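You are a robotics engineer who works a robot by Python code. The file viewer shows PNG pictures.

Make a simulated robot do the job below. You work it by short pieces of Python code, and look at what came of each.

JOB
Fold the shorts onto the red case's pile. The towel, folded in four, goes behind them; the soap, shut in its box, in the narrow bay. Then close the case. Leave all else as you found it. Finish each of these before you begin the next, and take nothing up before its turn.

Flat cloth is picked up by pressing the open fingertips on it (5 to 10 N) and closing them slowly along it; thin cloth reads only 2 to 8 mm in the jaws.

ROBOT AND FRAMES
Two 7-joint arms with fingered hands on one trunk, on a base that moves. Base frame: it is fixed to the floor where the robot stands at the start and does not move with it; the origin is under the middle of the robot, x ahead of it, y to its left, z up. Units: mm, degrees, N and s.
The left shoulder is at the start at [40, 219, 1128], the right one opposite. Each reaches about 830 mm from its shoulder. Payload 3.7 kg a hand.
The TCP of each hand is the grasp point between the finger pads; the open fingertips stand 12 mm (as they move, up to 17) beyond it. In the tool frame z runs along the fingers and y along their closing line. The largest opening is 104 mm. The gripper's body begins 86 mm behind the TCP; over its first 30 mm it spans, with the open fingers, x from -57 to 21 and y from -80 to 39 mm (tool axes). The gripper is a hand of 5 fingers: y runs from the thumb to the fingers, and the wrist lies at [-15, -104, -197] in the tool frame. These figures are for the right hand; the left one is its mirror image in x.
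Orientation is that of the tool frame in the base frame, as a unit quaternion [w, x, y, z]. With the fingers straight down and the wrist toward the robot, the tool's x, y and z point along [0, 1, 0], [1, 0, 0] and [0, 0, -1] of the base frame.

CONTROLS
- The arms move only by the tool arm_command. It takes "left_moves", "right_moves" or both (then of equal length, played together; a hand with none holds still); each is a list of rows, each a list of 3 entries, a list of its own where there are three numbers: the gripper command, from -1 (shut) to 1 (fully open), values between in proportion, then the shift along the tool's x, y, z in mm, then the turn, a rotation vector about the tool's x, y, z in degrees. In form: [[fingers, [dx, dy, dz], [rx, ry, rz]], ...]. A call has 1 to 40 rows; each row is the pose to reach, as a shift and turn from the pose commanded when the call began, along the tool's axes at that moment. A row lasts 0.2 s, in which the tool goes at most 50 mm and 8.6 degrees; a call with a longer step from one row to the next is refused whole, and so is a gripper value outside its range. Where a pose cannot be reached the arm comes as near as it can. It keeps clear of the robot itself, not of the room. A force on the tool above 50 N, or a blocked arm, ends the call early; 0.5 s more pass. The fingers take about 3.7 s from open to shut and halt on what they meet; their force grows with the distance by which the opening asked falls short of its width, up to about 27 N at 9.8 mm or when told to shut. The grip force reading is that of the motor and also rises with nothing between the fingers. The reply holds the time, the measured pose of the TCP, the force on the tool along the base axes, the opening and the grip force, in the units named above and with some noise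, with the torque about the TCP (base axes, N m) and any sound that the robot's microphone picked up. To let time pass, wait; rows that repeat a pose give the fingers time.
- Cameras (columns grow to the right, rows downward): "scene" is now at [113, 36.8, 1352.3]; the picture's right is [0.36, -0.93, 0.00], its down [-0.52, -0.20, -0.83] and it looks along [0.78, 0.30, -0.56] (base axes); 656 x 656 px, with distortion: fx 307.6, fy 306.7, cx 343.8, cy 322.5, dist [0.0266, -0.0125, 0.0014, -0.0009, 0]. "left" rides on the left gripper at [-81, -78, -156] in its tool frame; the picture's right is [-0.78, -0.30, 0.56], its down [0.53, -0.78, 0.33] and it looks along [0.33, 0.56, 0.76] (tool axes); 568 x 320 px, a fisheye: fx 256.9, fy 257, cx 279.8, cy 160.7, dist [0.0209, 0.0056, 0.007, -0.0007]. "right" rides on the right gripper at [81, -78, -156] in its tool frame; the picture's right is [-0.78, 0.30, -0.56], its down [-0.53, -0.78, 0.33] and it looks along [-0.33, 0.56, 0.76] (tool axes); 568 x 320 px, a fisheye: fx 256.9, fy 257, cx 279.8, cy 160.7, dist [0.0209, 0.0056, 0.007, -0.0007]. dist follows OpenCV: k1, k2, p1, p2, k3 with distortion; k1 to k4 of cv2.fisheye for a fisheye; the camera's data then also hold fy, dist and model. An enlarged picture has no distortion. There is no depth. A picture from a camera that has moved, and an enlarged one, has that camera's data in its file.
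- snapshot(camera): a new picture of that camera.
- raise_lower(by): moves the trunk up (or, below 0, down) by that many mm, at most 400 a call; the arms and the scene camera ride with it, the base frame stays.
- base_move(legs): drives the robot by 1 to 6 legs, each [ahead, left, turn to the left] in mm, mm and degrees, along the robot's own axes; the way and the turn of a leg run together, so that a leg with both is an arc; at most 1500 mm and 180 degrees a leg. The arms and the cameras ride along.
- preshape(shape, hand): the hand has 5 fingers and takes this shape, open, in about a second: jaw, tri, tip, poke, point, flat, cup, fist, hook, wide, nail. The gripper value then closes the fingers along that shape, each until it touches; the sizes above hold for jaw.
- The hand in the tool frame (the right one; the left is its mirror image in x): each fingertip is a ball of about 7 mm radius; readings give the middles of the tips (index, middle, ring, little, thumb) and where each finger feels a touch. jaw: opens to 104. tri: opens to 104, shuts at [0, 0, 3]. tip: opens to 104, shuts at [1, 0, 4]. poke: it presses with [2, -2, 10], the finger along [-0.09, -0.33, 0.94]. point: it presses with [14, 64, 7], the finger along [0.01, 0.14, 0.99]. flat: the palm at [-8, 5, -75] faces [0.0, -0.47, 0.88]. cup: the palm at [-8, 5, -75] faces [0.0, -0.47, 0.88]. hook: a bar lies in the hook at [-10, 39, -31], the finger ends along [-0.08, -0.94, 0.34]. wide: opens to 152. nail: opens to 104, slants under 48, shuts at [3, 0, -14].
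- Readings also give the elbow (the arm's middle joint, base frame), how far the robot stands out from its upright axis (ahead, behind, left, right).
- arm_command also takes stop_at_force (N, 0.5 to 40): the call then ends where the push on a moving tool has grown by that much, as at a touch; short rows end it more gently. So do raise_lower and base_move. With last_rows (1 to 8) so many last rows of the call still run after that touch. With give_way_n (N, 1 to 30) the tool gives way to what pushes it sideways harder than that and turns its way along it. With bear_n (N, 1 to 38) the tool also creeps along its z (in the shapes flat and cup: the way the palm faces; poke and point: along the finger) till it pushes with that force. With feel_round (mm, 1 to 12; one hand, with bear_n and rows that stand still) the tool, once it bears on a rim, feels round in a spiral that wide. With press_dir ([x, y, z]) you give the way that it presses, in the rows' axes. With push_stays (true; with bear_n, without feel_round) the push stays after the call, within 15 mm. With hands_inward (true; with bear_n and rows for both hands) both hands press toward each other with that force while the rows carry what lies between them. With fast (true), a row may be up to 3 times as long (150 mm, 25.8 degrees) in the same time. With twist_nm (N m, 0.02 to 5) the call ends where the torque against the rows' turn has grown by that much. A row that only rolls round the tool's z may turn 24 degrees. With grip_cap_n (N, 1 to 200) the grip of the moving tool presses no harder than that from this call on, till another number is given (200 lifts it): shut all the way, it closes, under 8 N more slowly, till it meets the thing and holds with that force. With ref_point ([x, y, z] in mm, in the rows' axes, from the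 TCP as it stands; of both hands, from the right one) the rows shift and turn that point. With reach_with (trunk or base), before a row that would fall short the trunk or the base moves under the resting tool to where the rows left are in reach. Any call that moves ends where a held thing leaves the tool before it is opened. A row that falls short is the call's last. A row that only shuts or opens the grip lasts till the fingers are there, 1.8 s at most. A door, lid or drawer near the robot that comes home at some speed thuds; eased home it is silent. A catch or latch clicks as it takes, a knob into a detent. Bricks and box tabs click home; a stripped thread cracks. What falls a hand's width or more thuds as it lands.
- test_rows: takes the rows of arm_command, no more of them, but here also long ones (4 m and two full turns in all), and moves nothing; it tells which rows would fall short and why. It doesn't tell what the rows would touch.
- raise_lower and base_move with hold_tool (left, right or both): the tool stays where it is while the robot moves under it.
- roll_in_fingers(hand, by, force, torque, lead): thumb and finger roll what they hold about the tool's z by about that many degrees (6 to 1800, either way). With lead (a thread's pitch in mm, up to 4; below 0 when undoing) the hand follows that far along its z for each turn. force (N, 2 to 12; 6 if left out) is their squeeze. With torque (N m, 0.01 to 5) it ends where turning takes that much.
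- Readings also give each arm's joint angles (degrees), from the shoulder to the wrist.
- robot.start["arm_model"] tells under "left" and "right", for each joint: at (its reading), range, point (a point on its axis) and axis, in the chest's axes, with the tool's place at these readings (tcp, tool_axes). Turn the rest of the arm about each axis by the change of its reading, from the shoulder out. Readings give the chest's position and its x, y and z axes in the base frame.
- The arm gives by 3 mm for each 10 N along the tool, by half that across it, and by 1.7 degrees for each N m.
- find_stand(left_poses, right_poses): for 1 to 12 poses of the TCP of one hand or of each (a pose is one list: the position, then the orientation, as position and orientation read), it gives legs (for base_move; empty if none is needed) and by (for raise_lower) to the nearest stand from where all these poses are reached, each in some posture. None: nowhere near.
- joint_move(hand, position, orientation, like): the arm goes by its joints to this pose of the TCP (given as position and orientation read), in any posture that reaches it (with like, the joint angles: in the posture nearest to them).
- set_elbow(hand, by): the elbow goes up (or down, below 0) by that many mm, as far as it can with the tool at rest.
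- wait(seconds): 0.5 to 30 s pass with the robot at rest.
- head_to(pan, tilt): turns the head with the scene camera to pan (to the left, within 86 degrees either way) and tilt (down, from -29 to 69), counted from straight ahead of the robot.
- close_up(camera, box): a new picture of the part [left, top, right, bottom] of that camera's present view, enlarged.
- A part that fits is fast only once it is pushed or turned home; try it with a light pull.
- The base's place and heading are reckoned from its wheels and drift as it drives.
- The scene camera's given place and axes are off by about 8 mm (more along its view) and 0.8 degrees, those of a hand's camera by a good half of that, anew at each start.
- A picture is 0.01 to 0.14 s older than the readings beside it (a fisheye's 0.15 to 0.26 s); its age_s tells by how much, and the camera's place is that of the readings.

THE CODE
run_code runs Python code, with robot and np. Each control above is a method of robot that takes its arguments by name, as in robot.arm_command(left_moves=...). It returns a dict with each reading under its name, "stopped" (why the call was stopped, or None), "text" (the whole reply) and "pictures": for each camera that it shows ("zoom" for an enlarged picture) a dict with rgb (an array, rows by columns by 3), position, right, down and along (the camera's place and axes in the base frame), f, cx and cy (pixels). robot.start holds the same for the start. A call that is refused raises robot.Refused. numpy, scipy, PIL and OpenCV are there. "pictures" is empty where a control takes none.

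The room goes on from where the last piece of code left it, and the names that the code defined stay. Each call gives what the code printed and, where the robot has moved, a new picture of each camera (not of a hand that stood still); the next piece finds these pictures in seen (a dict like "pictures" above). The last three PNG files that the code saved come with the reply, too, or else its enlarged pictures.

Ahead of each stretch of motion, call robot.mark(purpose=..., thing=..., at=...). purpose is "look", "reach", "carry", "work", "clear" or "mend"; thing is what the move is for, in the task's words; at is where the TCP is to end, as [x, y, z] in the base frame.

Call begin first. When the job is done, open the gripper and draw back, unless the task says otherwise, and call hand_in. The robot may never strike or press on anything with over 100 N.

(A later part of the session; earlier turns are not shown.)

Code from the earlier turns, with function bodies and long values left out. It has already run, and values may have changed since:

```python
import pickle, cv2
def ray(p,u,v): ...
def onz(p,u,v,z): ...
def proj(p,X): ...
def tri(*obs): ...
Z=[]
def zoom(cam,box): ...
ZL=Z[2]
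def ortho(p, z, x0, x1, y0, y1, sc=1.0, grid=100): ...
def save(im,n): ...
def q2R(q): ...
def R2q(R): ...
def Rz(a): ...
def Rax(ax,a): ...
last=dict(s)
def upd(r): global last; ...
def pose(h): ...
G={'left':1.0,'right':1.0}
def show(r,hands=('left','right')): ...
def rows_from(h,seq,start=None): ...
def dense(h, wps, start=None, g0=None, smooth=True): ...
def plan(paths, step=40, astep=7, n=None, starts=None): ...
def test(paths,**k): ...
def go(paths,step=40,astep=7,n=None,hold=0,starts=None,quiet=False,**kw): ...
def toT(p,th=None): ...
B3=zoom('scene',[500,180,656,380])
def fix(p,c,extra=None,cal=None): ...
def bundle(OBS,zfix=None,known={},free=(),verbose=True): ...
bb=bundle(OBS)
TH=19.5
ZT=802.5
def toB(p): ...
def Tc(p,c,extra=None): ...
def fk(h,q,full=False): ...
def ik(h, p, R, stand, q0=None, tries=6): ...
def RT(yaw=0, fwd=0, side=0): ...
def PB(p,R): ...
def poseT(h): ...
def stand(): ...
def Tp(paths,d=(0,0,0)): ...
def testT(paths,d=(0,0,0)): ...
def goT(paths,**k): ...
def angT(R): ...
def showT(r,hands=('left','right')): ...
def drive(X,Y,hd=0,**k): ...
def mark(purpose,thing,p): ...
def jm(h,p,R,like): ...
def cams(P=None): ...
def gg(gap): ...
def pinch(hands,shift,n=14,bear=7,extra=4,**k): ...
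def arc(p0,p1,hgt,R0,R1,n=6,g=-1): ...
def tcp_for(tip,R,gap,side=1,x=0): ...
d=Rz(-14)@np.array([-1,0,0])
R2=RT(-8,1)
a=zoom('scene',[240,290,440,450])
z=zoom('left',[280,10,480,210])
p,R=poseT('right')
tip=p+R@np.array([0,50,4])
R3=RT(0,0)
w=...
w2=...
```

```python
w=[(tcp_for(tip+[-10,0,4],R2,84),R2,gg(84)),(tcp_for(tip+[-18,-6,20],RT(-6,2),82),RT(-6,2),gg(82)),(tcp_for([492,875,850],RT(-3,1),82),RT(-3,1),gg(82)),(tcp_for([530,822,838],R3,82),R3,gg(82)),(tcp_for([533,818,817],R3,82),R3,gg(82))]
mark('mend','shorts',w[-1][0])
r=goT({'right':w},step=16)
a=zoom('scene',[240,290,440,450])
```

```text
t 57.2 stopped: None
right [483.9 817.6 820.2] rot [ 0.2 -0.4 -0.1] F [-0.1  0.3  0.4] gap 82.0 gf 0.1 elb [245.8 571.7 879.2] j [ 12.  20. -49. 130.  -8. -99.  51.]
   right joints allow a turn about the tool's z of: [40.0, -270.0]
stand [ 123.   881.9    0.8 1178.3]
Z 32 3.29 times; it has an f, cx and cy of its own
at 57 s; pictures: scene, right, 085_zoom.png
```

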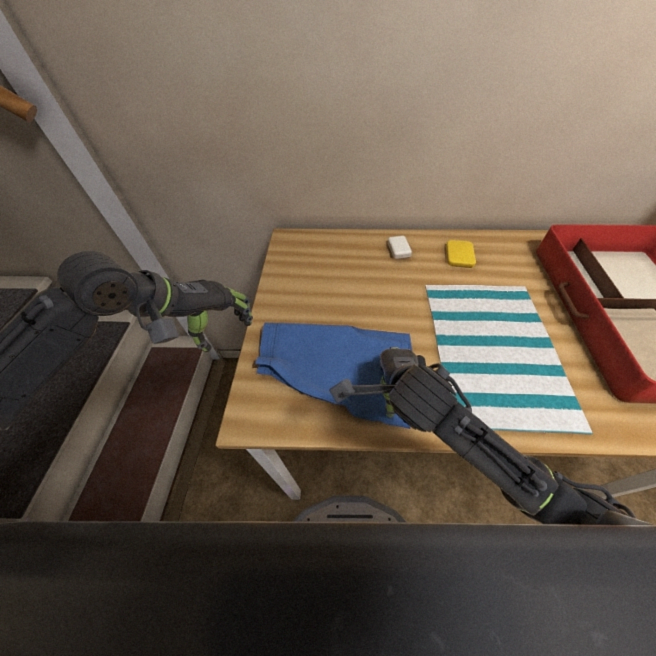

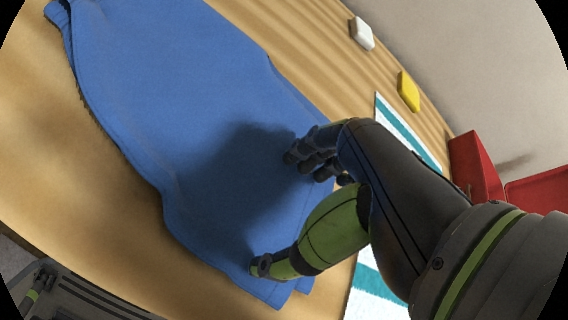

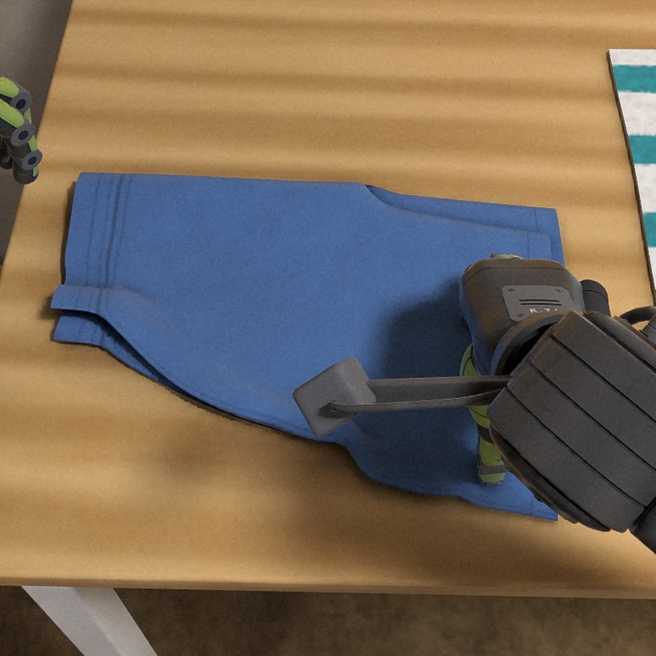

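```python
p,R=poseT('right')
mark('work','shorts',p+[17,-5,-2])
r=goT({'right':[(p+[0,0,-1.6],R,G['right']),(p+[17,-5,-1.6],R,G['right'])]},step=4)
a=zoom('scene',[240,290,440,450])
save(ortho(Tc(a,'scene'),ZT+6,400,700,700,1130,1.8,grid=50),'o2.png')
```

```text
t 59.6 stopped: None
right [500.8 813.2 819.2] rot [ 0.2 -0.5 -0.1] F [0.  0.1 0.4] gap 82.0 gf 0.0 elb [252.9 570.2 882.1] j [ 14.  20. -47. 128.  -6. -98.  50.]
   right joints allow a turn about the tool's z of: [40.0, -260.0]
stand [ 123.   881.9    0.8 1178.3]
Z 33 3.29 times; it has an f, cx and cy of its own
at 60 s; pictures: scene, right, o2.png
```

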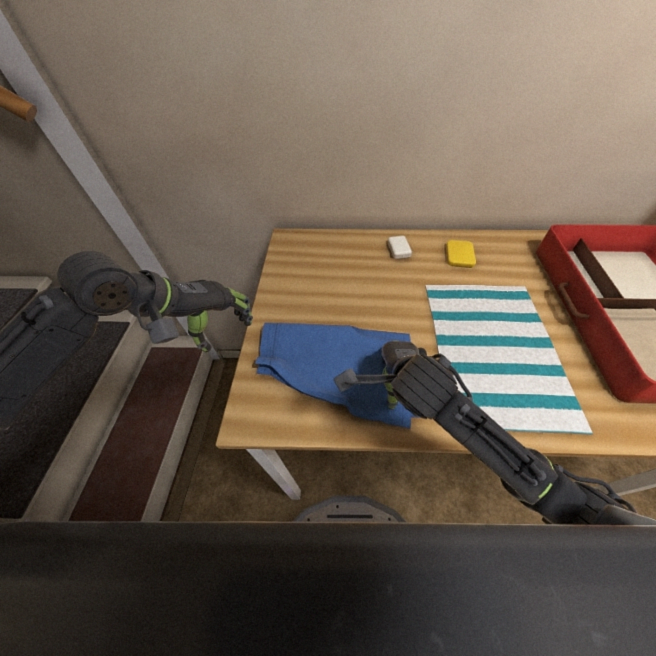

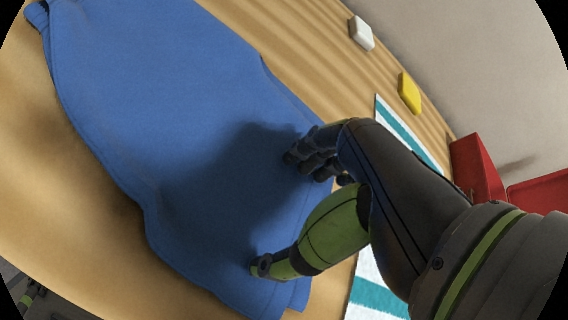

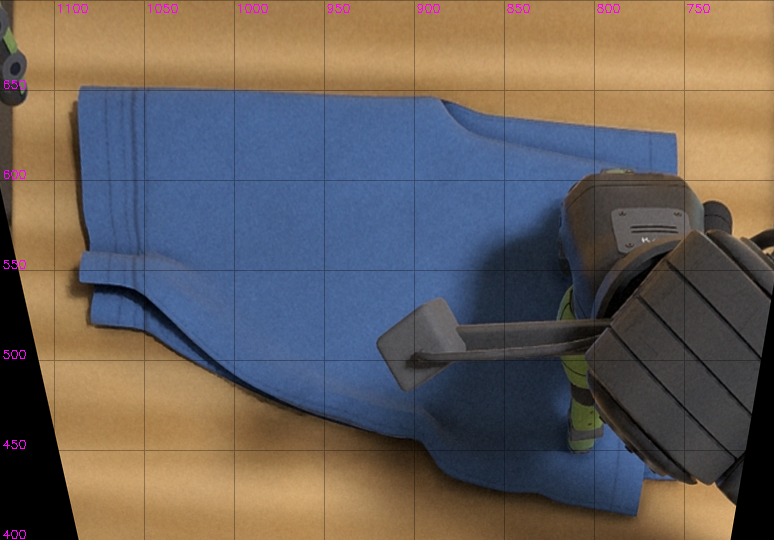

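```python
p,R=poseT('right')
mark('mend','shorts',p+[16,-5,-2])
seq=[(p+[0,0,-1.2],R,G['right'])]*3+[(p+np.array([16,-5,0])*(i+1)/5+[0,0,-1.2],R,G['right']) for i in range(5)]
def rowsT(h,seq): return rows_from(h,[(toB(p),Rz(TH)@R,g) for p,R,g in seq])
r=upd(robot.arm_command(right_moves=rowsT('right',seq),bear_n=2));showT(r,('right',))
a=zoom('scene',[240,290,440,450])
save(ortho(Tc(a,'scene'),ZT+6,400,700,700,1130,1.8,grid=50),'o2.png')
```

```text
t 61.7 stopped: None
right [516.7 807.9 817.5] rot [ 0.3 -0.6 -0.1] F [-1.4  0.5  2.9] gap 83.7 gf 0.1 elb [259.5 568.1 884.1] j [ 15.  20. -45. 126.  -3. -96.  49.]
   right joints allow a turn about the tool's z of: [50.0, -250.0]
stand [ 123.   881.9    0.8 1178.3]
Z 34 3.29 times; it has an f, cx and cy of its own
at 62 s; pictures: scene, right, o2.png
```

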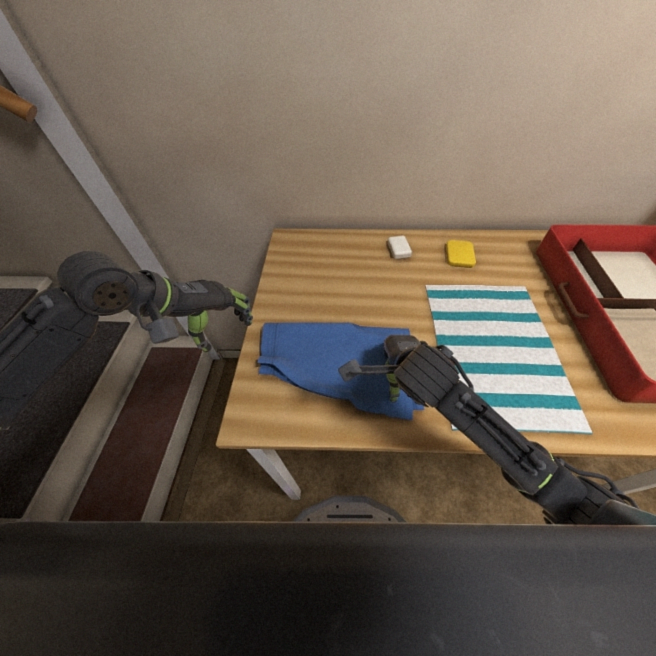

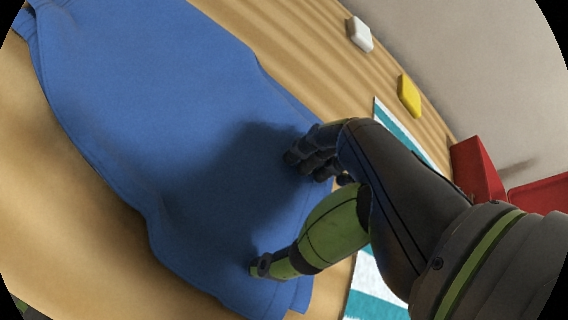

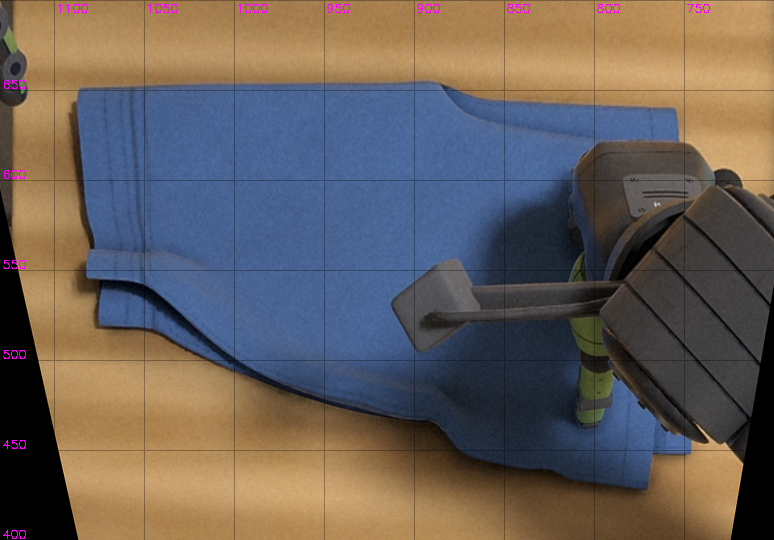

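```python
st0=bb[2][0]
def Tc0(p,c,vw):
    q=fix(p,c,bb[1][vw]);Ri=Rz(-st0[2])
    q['position']=toT(Ri@(q['position']-np.r_[st0[:2],0]))
    for k in('right','down','along'): q[k]=toT(Ri@q[k])
    return q
z3=Tc0(Z[3],'scene','scene1');z4=Tc0(Z[4],'left','left0');zl=Tc0(ZL,'left','left0');b3=Tc(B3,'scene',bb[1]['scene2']);z1=Tc0(Z[1],'scene','scene1')
print('divider top left end',tri((z3,168,175),(b3,333,273)))
print('divider junction top',tri((z3,292,221),(b3,414,272),(z4,62,152)))
print('narrow divider far top',tri((z3,411,90),(b3,289,98)))
print('pile waist right corner',tri((z3,366,290),(b3,513,307),(z4,137,119)))
print('pile hem corner',tri((z3,432,381),(z4,238,97)))
print('rim far left',tri((z3,300,15),(b3,196,52)))
print('rim near left',tri((b3,487,504),(z4,150,478)))
print('rim near right',tri((z3,455,543),(z4,470,160)))
print('floor far right',tri((z3,630,214),(b3,492,146)))
save(np.hstack([ortho(zl,828,430,960,0,420,1.3,grid=50),ortho(zl,895,430,960,0,420,1.3,grid=50)]),'o1.png')
save(np.hstack([ortho(z3,828,430,960,0,420,1.3,grid=50),ortho(z3,895,430,960,0,420,1.3,grid=50)]),'o2.png')
```

```text
divider top left end (array([676.4, 353.6, 869.4]), [0.4, 0.4])
divider junction top (array([710.5, 267. , 844.3]), [3.3, 2.3, 3.6])
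narrow divider far top (array([921.1, 268.2, 846.5]), [1.3, 1.3])
pile waist right corner (array([686.7, 200.9, 831.5]), [1.6, 0.8, 1.7])
pile hem corner (array([628.6, 133.5, 836.5]), [1.2, 1.2])
rim far left (array([912.6, 369.3, 889.1]), [1.4, 1.4])
rim near left (array([478.4, 363.4, 879.6]), [1.3, 1.3])
rim near right (array([470.9,  79.6, 893.8]), [2.6, 2.6])
floor far right (array([908.1,  83. , 811.2]), [2.1, 2.1])
at 62 s; pictures: o1.png, o2.png
```

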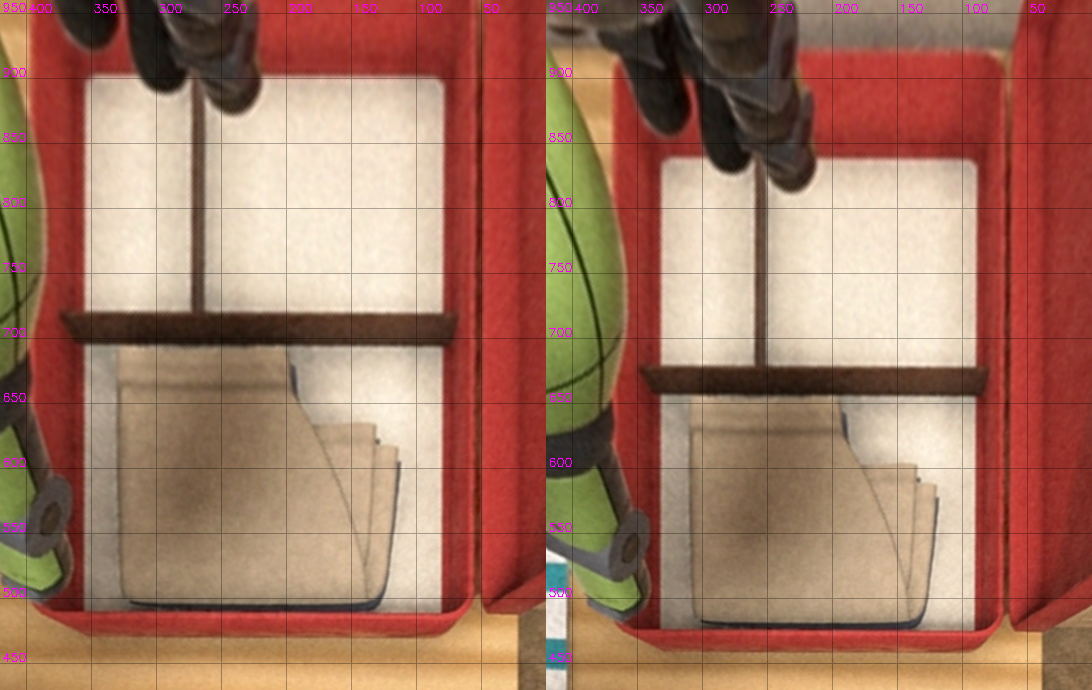

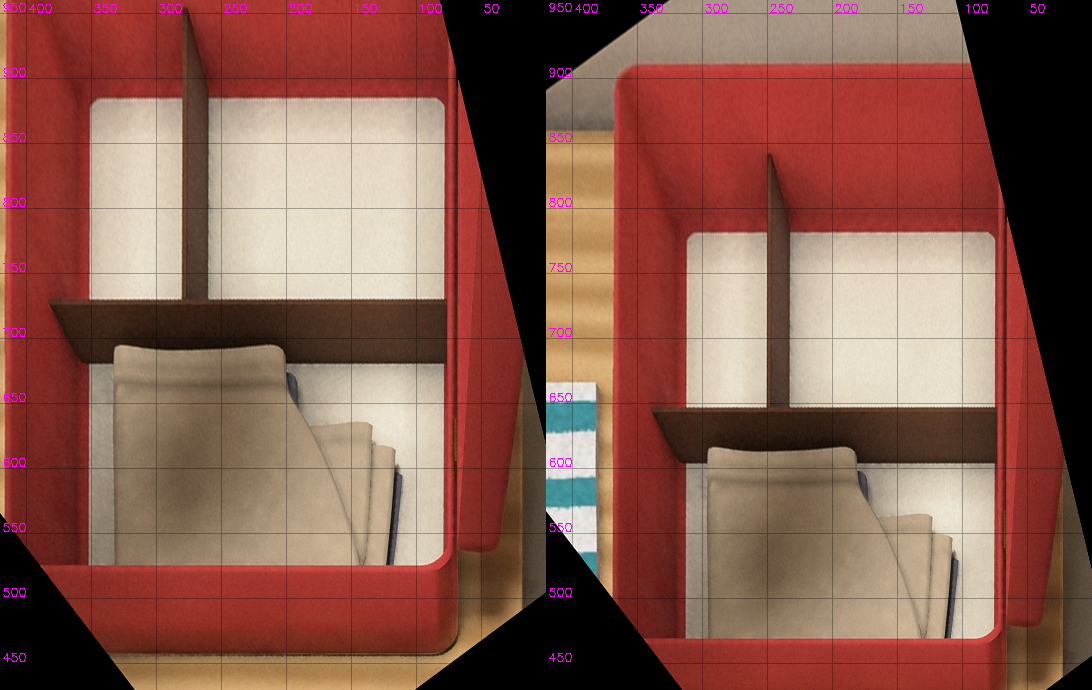

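```python
RL=RT(-12,0)
pr,Rr=poseT('right')
wl=[(tcp_for([600,1075,868],RT(-24),78),RT(-24),gg(78)),(tcp_for([590,1046,832],RL,82),RL,gg(82)),(tcp_for([585,1044,817],RL,82),RL,gg(82))]
wr=[(pr+[2,-2,35],RT(8),gg(90)),([535,800,872],RT(35),gg(98)),([540,805,875],RT(48),gg(100))]
wl2=[(tcp_for([560,1046,816.5],RL,82),RL,gg(82)),(tcp_for([528,1050,816.5],RL,82),RL,gg(82)),(tcp_for([520,1056,835],RL,82),RL,gg(82)),([500,1150,900],RT(-20),gg(82))]
testT({'left':wl+wl2});testT({'right':wr+[([550,870,860],RT(85),1),([550,920,816],RT(90),1),([550,920,950],RT(80),1),([540,860,1080],RT(30,15),1),([500,720,1090],RT(0,20),1)]})
```

```text
every row is in reach
right hand would fall short: row 8 (row 8: joint 4 at its end (1 is at the shoulder); short by 69.0 mm and 15.0 degrees; the last pose is in reach with the trunk moved by -100.0 mm; with reach_with the robot looks for a place from which the rows are in reach)
at 62 s; pictures: scene
```

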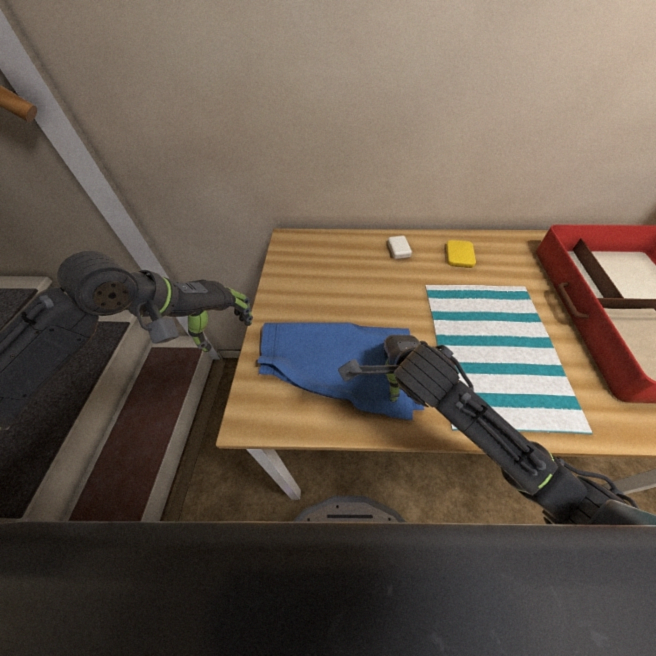

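```python
mark('mend','shorts',wl[-1][0])
r=goT({'left':wl,'right':wr},step=30)
mark('mend','shorts',wl2[1][0])
r=goT({'left':wl2[:3]},step=10)
a=zoom('scene',[240,290,440,450]);z=zoom('left',[220,80,420,280])
```

```text
t 64.3 stopped: None
left [ 537.3 1053.9  821.1] rot [  0.1   0.1 -12. ] F [0.4 0.7 0.6] gap 81.3 gf 0.1 elb [ 239.4 1293.2  933. ] j [ 15.  39. -34. 126.  21. -79.  36.]
right [540.3 805.1 874.3] rot [-0.   0.4 48. ] F [-0.2  0.1  0.1] gap 97.3 gf 0.1 elb [314.7 511.5 936. ] j [ 28.  31. -37. 122.  44. -83.   6.]
   left joints allow a turn about the tool's z of: [230.0, -80.0]
   right joints allow a turn about the tool's z of: [80.0, -200.0]
stand [ 123.   881.9    0.8 1178.4]
t 66.5 stopped: None
left [ 472.7 1066.6  839. ] rot [ -0.   -0.2 -12. ] F [ 0.1  0.3 -0.1] gap 81.0 gf 0.1 elb [ 194.9 1323.8  950. ] j [  5.  47. -31. 140.  20. -81.  41.]
   left joints allow a turn about the tool's z of: [250.0, -70.0]
stand [ 123.   881.9    0.8 1178.4]
Z 35 3.29 times; it has an f, cx and cy of its own
Z 36 2.42 times; it has an f, cx and cy of its own
at 67 s; pictures: scene, right, left, 098_zoom.png, 099_zoom.png
```

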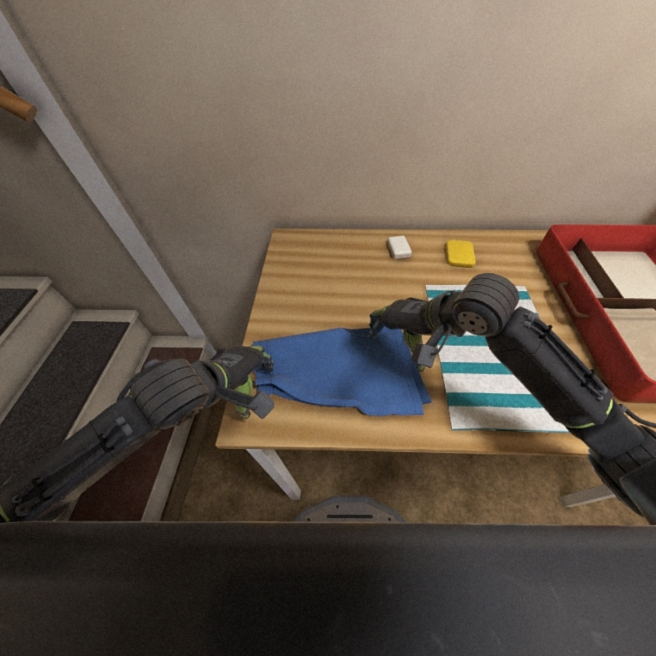

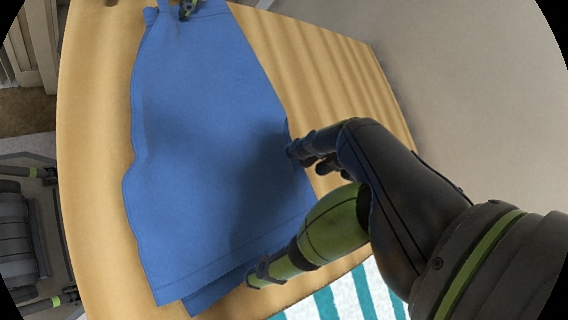

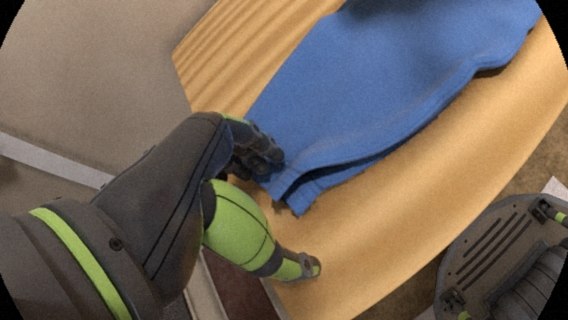

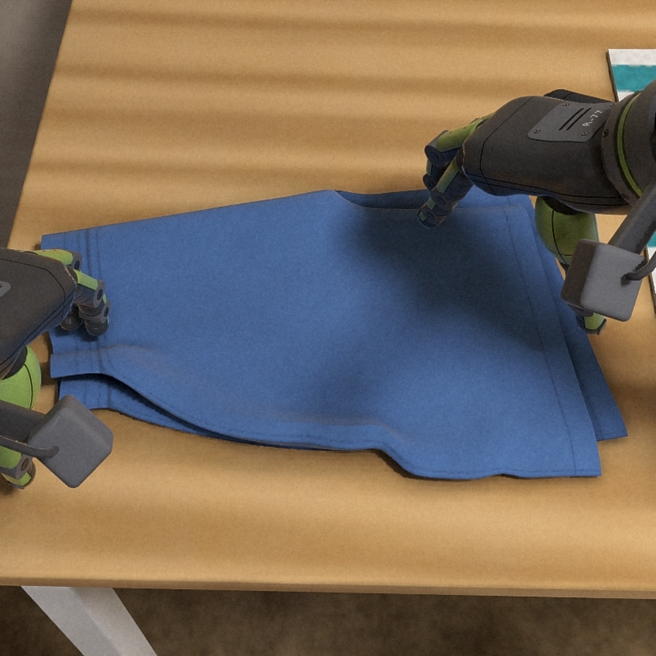

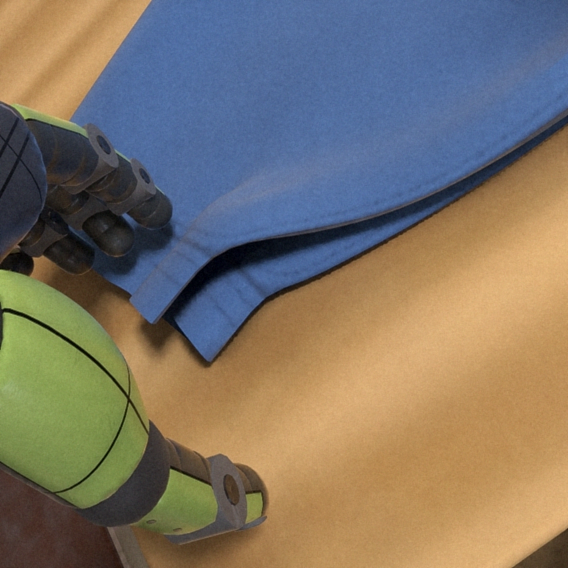

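```python
K=cams()
save(ortho(Tc(a,'scene'),ZT+6,400,700,700,1130,1.8,grid=50),'o2.png')
save(np.hstack([ortho(K[c],ZT+6,400,700,700,1130,1.2,grid=50) for c in('left','right')]),'o1.png')
print(tri((Tc(a,'scene'),50,376),(Tc(z,'left'),153,323)),tri((Tc(a,'scene'),50,356),(Tc(z,'left'),130,300)),tri((Tc(a,'scene'),58,406),(Tc(z,'left'),209,363)))
```

```text
(array([ 483.7, 1068.4,  833.2]), [0.1, 0.1]) (array([ 496.4, 1070.9,  833.4]), [0.3, 0.3]) (array([ 492.6, 1081. ,  769.5]), [1.4, 1.4])
at 67 s; pictures: o2.png, o1.png
```

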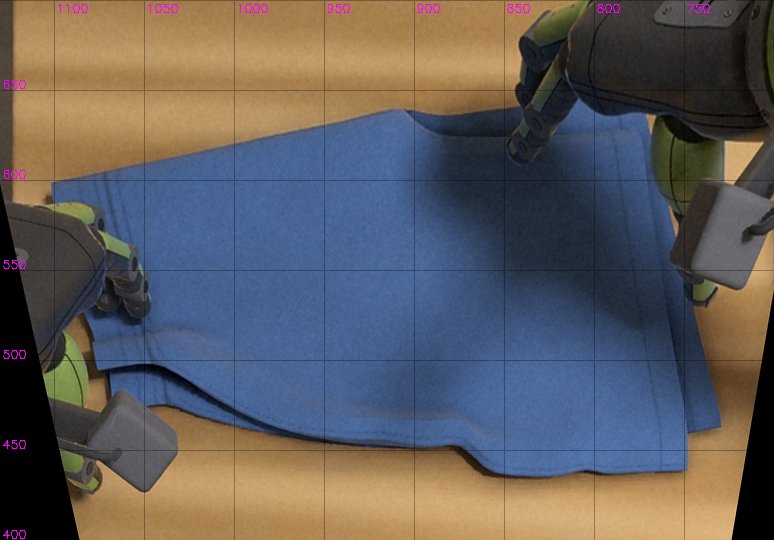

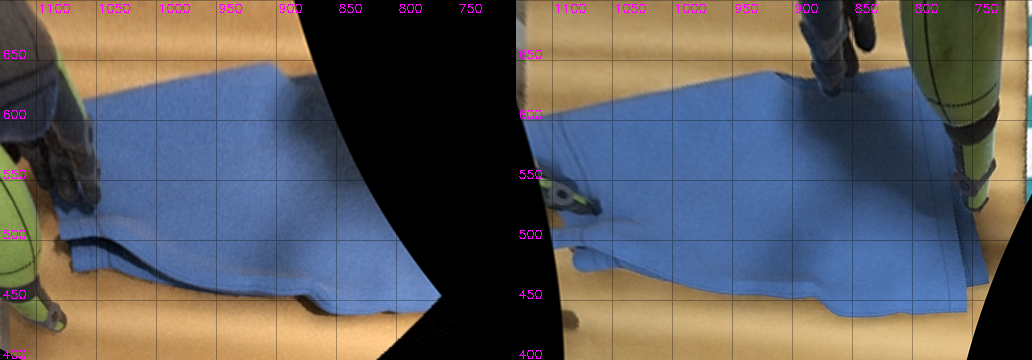

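```python
RP=RT(102)
wl=[(tcp_for([506,1049,850],RL,82),RL,gg(82)),(tcp_for([492,1046,842],RL,82),RL,gg(82)),(tcp_for([484,1046,818],RL,82),RL,gg(82))]
wl2=[(tcp_for([486,1050,850],RL,82),RL,gg(82)),([490,1160,930],RT(-15,10),gg(82))]
wr=[([538,860,872],RT(80),1),([536,915,856],RT(100),1),([536,920,834],RP,1)]
testT({'left':wl+wl2});testT({'right':wr+[([536,920,816],RP,1),([536,920,950],RP,1),([560,900,1060],RT(60,10),1),([620,860,1090],RT(10,20),1)]})
```

```text
left hand would fall short: row 2, 4, 5 (row 2: joint 4 at its end (1 is at the shoulder); short by 6.0 mm and 0.0 degrees; another posture of the arm reaches the last pose; with reach_with the robot looks for a place from which the rows are in reach)
every row is in reach
at 67 s; pictures: scene
```

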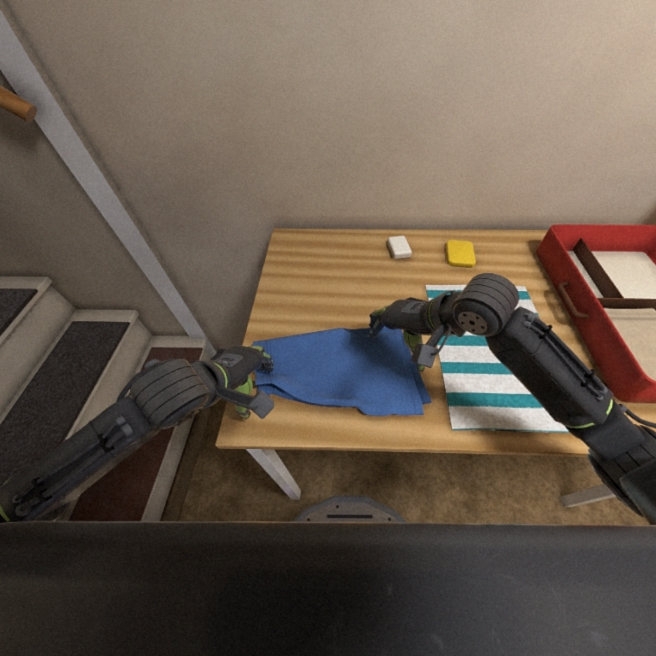

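```python
wl=[(tcp_for([508,1049,850],RL,66),RL,gg(66)),(tcp_for([492,1046,843],RL,50),RL,gg(50)),(tcp_for([484,1046,817],RL,46),RL,gg(46))]
wl2=[(tcp_for([492,1050,850],RL,46),RL,gg(46)),([570,1170,930],RT(-15,10),gg(60))]
t=testT({'left':wl+wl2})
if 'every row' in t['text']:
    mark('mend','shorts',wl[-1][0])
    r=goT({'left':wl[:2]},step=5)
    p,R=poseT('left')
    seq=[(p+(wl[2][0]-p)*min(1,(i+1)/5),RL,gg(46)) for i in range(8)];G['left']=gg(46)
    r=upd(robot.arm_command(left_moves=rowsT('left',seq),bear_n=3));showT(r,('left',))
    mark('reach','shorts',wr[-1][0])
    r=goT({'left':[wl2[0],([540,1125,900],RT(-14,6),gg(55)),wl2[1]],'right':[([539,825,874],RT(60),1),wr[1],wr[2]]},step=32)
    a=zoom('scene',[240,290,440,450]);save(ortho(Tc(a,'scene'),ZT+6,400,700,700,1130,1.8,grid=50),'o2.png')
```

```text
every row is in reach
t 68.4 stopped: None
left [ 460.  1052.5  846.2] rot [  0.   0. -12.] F [0.3 0.5 0. ] gap 49.9 gf 0.0 elb [ 198.4 1315.3  942. ] j [  5.  44. -33. 142.  17. -85.  42.]
   left joints allow a turn about the tool's z of: [250.0, -70.0]
stand [ 123.   881.9    0.8 1178.4]
t 70.3 stopped: None
left [ 455.1 1051.9  818.2] rot [  0.   -0.4 -12. ] F [1.  0.9 3.7] gap 46.5 gf 0.1 elb [ 179.4 1315.7  940. ] j [  1.  45. -34. 140.  12. -79.  42.]
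   left_mean force: [0.59, 1.17, 4.46]
   right_mean force: [-0.25, 0.02, 0.16]
   left joints allow a turn about the tool's z of: [260.0, -80.0]
stand [ 123.   881.9    0.8 1178.3]
t 72.9 stopped: None
left [ 570.4 1170.2  928.3] rot [  1.1  -9.4 -15.1] F [ 0.2  0.2 -0.1] gap 59.4 gf 0.0 elb [ 209.4 1376.  1022.1] j [ 11.  61. -12. 128.  46. -66.  25.]
right [536.  920.3 833.7] rot [  0.1   0.1 102.2] F [-0.2  0.2  0.2] gap 99.8 gf 0.1 elb [386.7 598.1 953.1] j [ 42.  15. -51.  92.  70. -82. -46.]
   left joints allow a turn about the tool's z of: [210.0, -60.0]
   right joints allow a turn about the tool's z of: [120.0, -140.0]
stand [ 123.   881.9    0.8 1178.4]
Z 37 3.29 times; it has an f, cx and cy of its own
at 73 s; pictures: scene, right, left, o2.png
```

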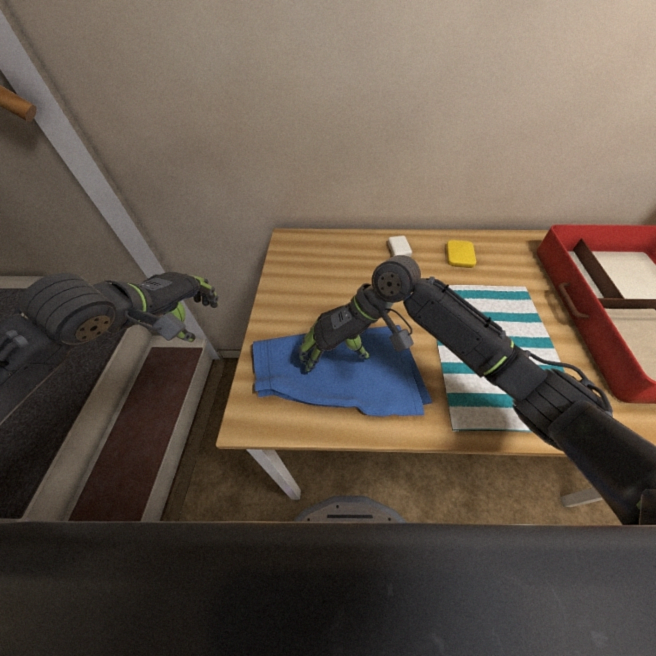

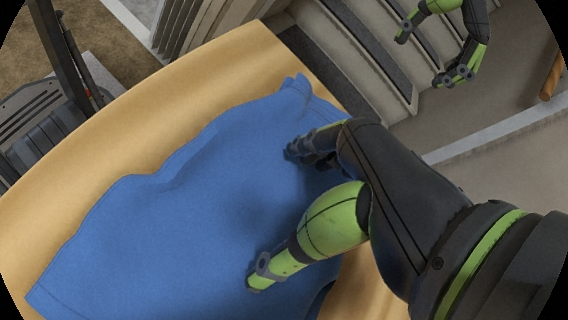

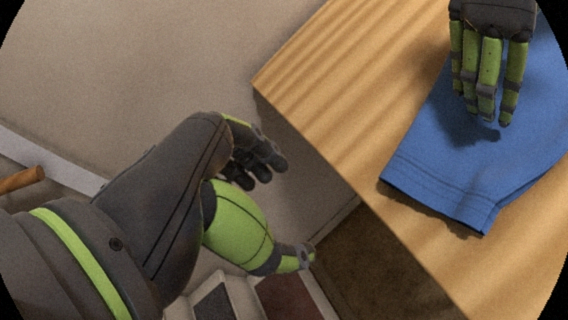

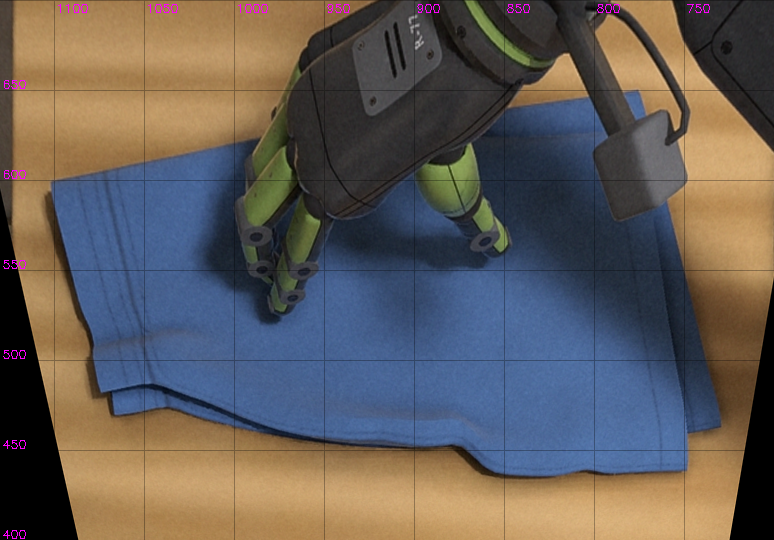

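```python
mark('work','shorts',[536,920,818])
G['right']=1.0
r=upd(robot.arm_command(right_moves=[[1.0,[0,0,min(12,4*(i+1))],[0,0,0]] for i in range(6)],bear_n=7));showT(r,('right',))
r=pinch(('right',),0,n=20,bear=7,extra=4)
z=zoom('right',[160,100,380,320]);a=zoom('scene',[240,290,440,450])
```

```text
t 74.4 stopped: None
right [536.3 920.5 815.3] rot [  0.5  -0.8 102.3] F [-0.8 -1.9  6.9] gap 99.1 gf 0.0 elb [380.6 598.5 947.1] j [ 41.  15. -51.  90.  69. -80. -49.]
   left_mean force: [0.06, 0.37, -0.08]
   right_mean force: [-0.05, -1.83, 6.71]
   right joints allow a turn about the tool's z of: [120.0, -140.0]
stand [ 123.   881.9    0.8 1178.5]
t 82.6 stopped: None
right [536.8 921.9 816.1] rot [  0.3  -0.6 102.2] F [0.9 0.7 7.5] gap 10.6 gf 27.3 elb [382.2 599.7 947.9] j [ 41.  15. -52.  90.  69. -80. -49.]
   left_mean force: [0.07, 0.34, -0.07]
   right_mean force: [-0.42, 0.48, 6.81]
   right joints allow a turn about the tool's z of: [120.0, -140.0]
stand [ 123.   881.9    0.8 1178.4]
right [[8.5, 12.5, 4.0], [-11.3, 13.0, 3.8], [-28.2, 11.1, 0.9], [-43.5, 10.0, -12.4], [1.8, -5.6, 0.1]]
Z 38 2.11 times; it has an f, cx and cy of its own
Z 39 3.29 times; it has an f, cx and cy of its own
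at 83 s; pictures: scene, right, 112_zoom.png, 113_zoom.png
```

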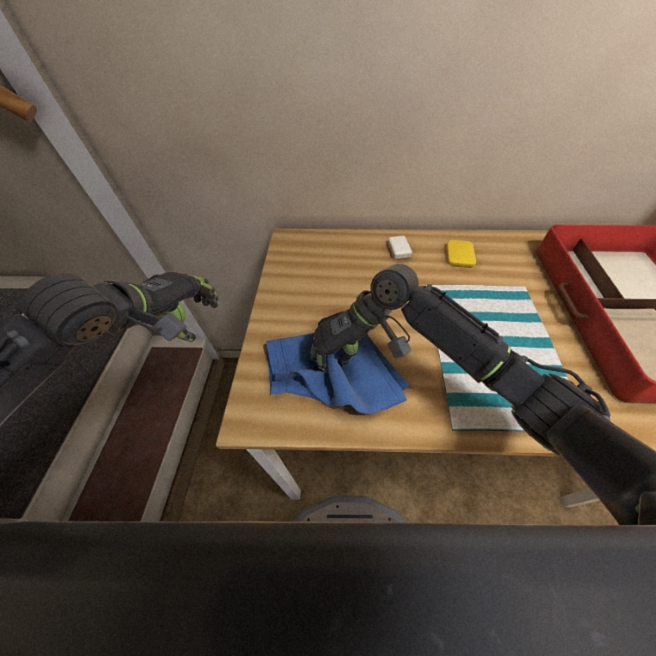

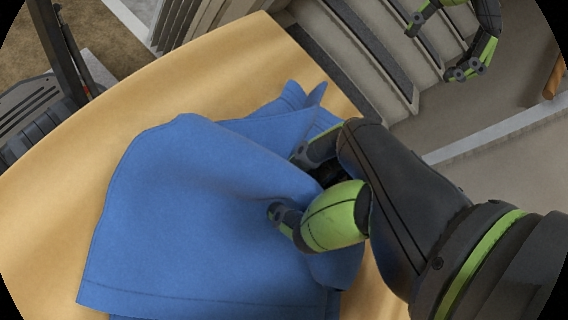

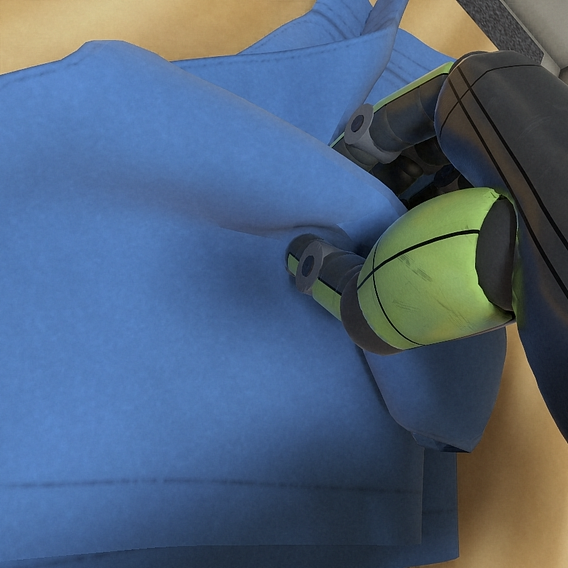

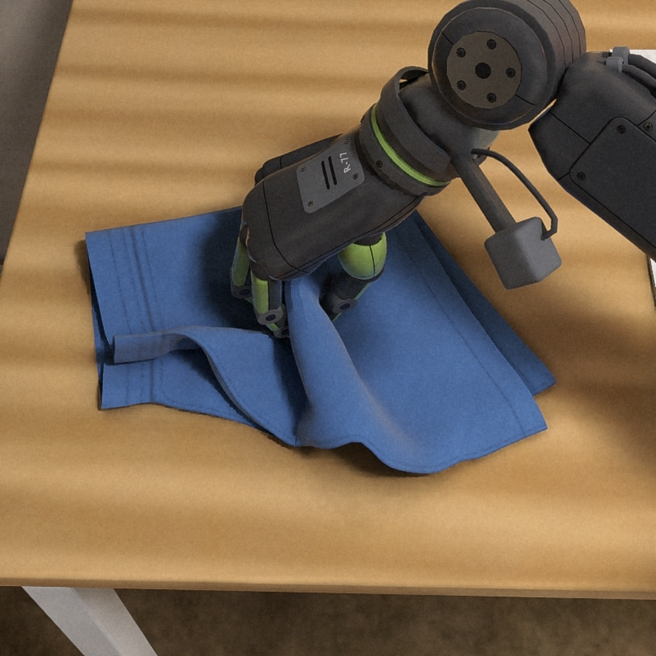

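```python
p,R=poseT('right')
mark('carry','shorts',[540,920,975])
r=goT({'right':[([537,921,850],RP,-1),([540,920,975],RT(96),-1)]},step=14)
z=zoom('left',[360,0,568,240]);a=zoom('scene',[240,240,440,440])
```

```text
t 86.0 stopped: None
right [539.8 919.7 972.1] rot [-0.6  0.6 96. ] F [-0.2  0.1 -1. ] gap 10.0 gf 26.9 elb [ 432.2  606.6 1006.9] j [ 55.  13. -45. 101.  75. -94. -27.]
   right joints allow a turn about the tool's z of: [200.0, -150.0]
stand [ 123.   881.9    0.8 1178.5]
Z 40 0.82 times; it has an f, cx and cy of its own
Z 41 3.28 times; it has an f, cx and cy of its own
at 86 s; pictures: scene, right, 116_zoom.png, 117_zoom.png
```

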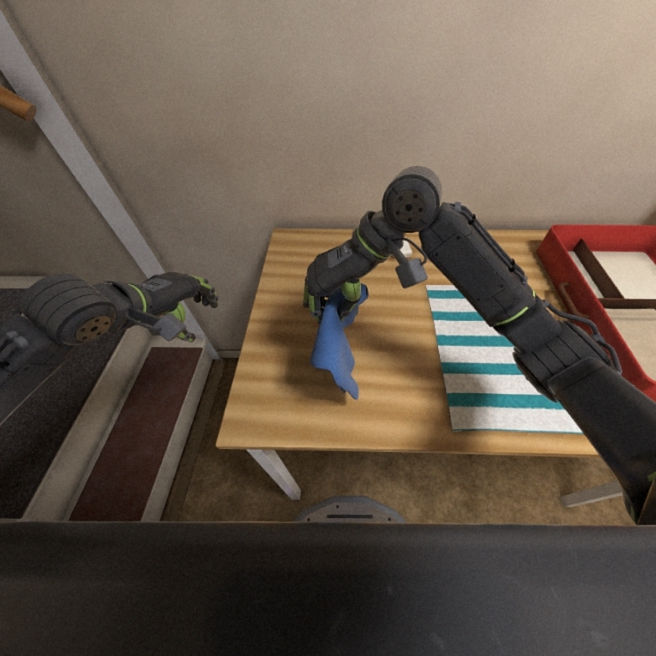

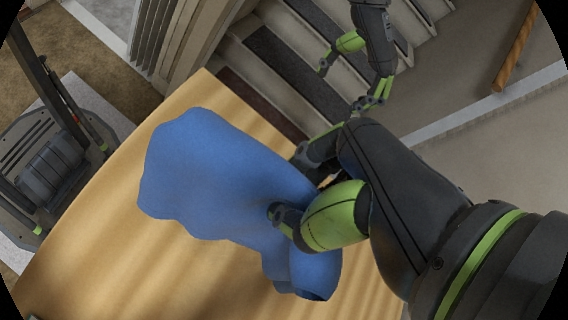

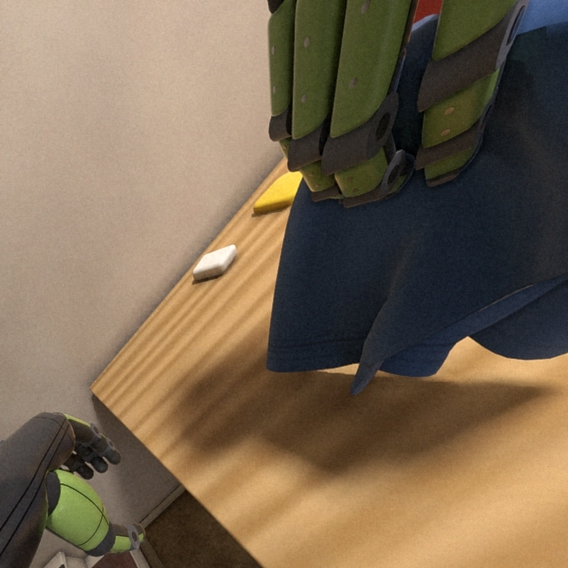

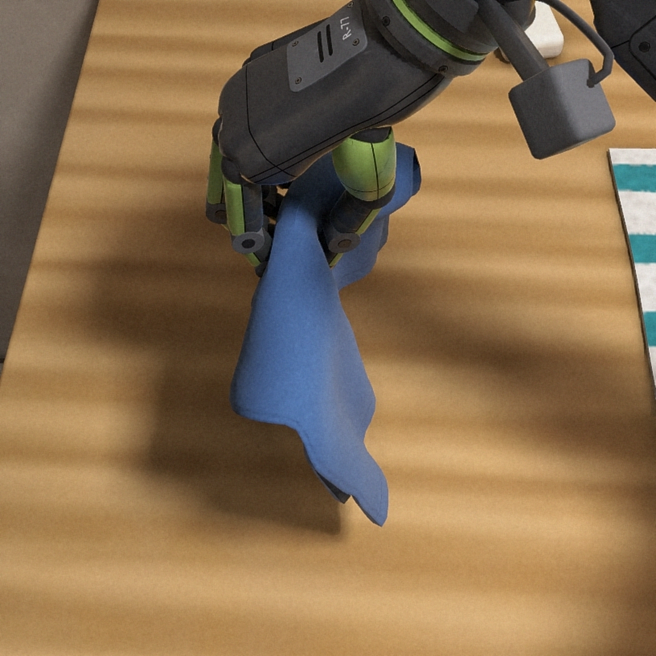

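```python
sl=robot.snapshot(camera='left')['pictures']['left'];save(cv2.resize(sl['rgb'],None,fx=2,fy=2,interpolation=cv2.INTER_CUBIC),'z1.png')
zl2=Tc(Z[40],'left');a41=Tc(Z[41],'scene');K=cams()
p,R=poseT('right')
def onplane(c,u,v,p0,n):
    d=ray(c,u,v);o=np.array(c['position']);t=((np.array(p0)-o)@n)/(d@n);return (o+d*t[:,None]).squeeze()
n=R[:,1]
print('waist corner at fold',onplane(zl2,268,370,p+n*12,n),'lower waist corner',onplane(zl2,435,375,p+n*12,n),'flap',onplane(zl2,352,394,p+n*35,n))
print('outer hem',tri((a41,382,526),(K['right'],140,205)),'ridge outer end',tri((a41,236,410),(K['right'],190,108)),'ridge inner end',tri((a41,410,148),(K['right'],325,300)))
z=zoom('right',[120,90,380,320]);save(z['rgb'],'z2.png')
```

```text
waist corner at fold [642.8 940.5 799.3] lower waist corner [509.6 926.8 826.7] flap [543.1 953.3 817.4]
outer hem (array([449.1, 880.2, 853.7]), [4.8, 4.8]) ridge outer end (array([444.8, 941.3, 976.8]), [4.6, 4.6]) ridge inner end (array([ 578. ,  865.6, 1010.9]), [0.8, 0.8])
Z 42 1.71 times; it has an f, cx and cy of its own
at 88 s; pictures: z1.png, z2.png
```

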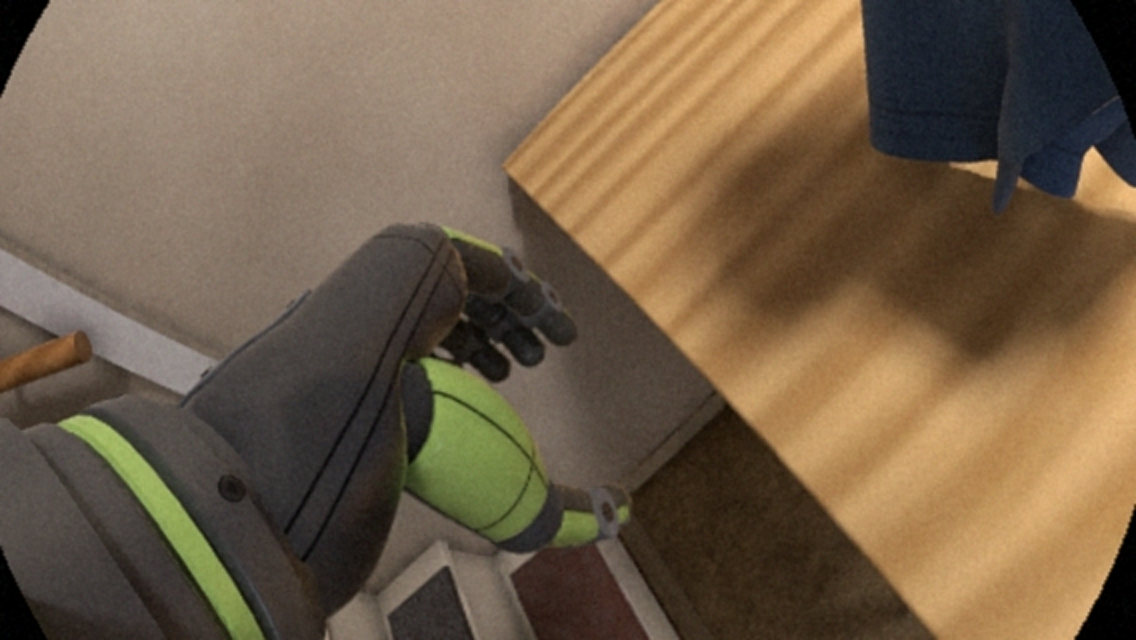

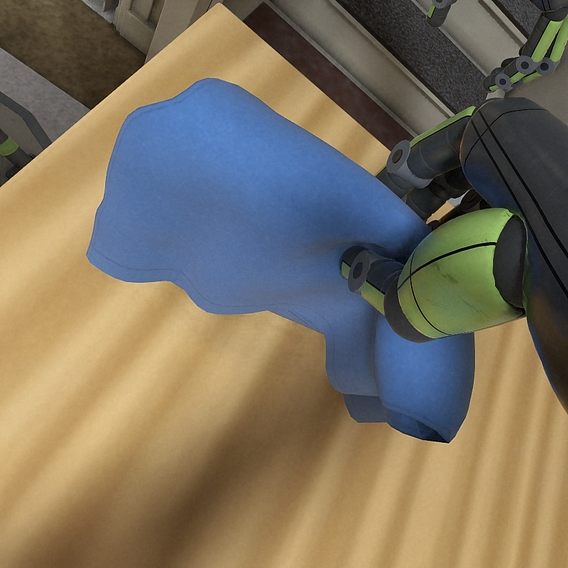

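```python
mark('carry','shorts',[540,615,972])
drive(123,575,0)
showT(last)
r=upd(robot.head_to(pan=-22,tilt=52))
```

```text
drive None [ 125.8  573.8   -0.3 1175.5]
t 91.0 stopped: None
left [574.6 853.4 929.2] rot [  1.4  -9.6 -15.7] F [ 0.2  0.6 -0.1] gap 59.5 gf 0.0 elb [ 203.  1073.6 1031.9] j [  7.  63.  -8. 126.  49. -61.  23.]
right [538.2 603.7 972.3] rot [-0.3  0.2 95.3] F [-0.2  0.4 -1.3] gap 6.9 gf 27.4 elb [ 436.6  313.2 1013. ] j [ 57.  10. -47.  98.  73. -94. -26.]
stand [ 125.8  573.8   -0.3 1175.5]
at 92 s; pictures: scene, right, left
```

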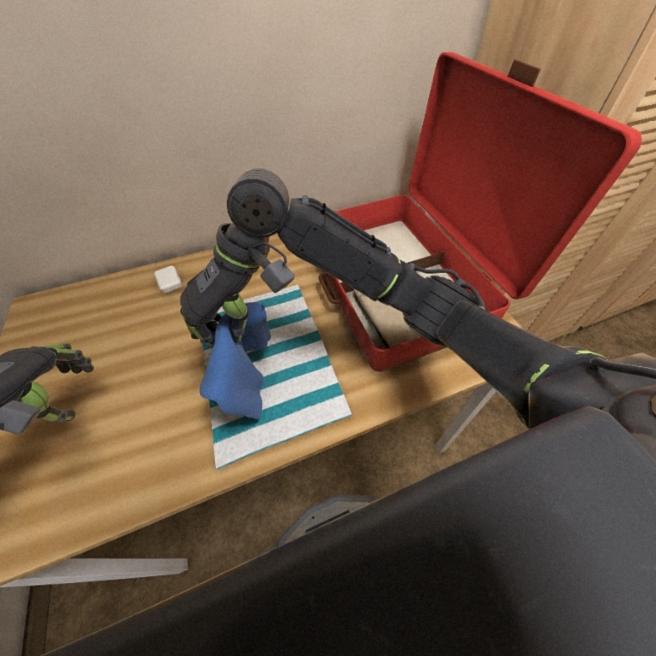

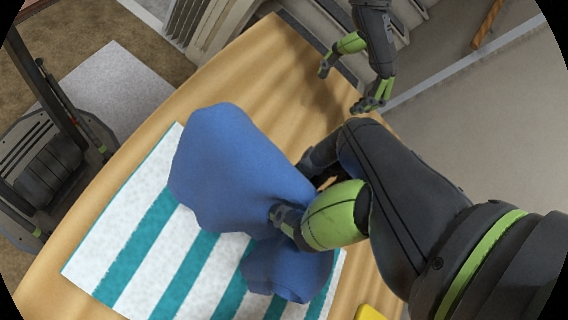

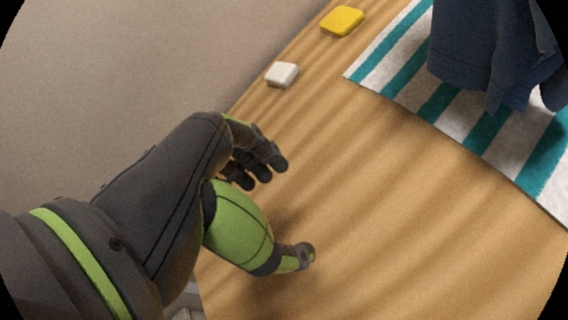

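```python
K=cams();P4=dict(seen)
z=zoom('left',[400,0,568,160]);a=zoom('scene',[170,270,330,430]);z2=zoom('right',[140,90,380,320])
S=K['scene']
print('towel',onz(S,[216,352,298],[468,416,285],ZT+2))
print('rim',onz(S,[377,404],[351,196],890),'lid top',onz(S,[445,636],[53,132],1200))
```

```text
Z 43 1.03 times; it has an f, cx and cy of its own
Z 44 4.10 times; it has an f, cx and cy of its own
Z 45 1.90 times; it has an f, cx and cy of its own
towel [[415.6 694.7 804.5]
 [410.1 445.6 804.5]
 [777.4 441.8 804.5]]
rim [[475.5 368.5 890. ]
 [908.4  79.1 890. ]] lid top [[ 878.    51.8 1200. ]
 [ 474.4   39.2 1200. ]]
at 95 s; pictures: 124_zoom.png, 125_zoom.png, 126_zoom.png
```

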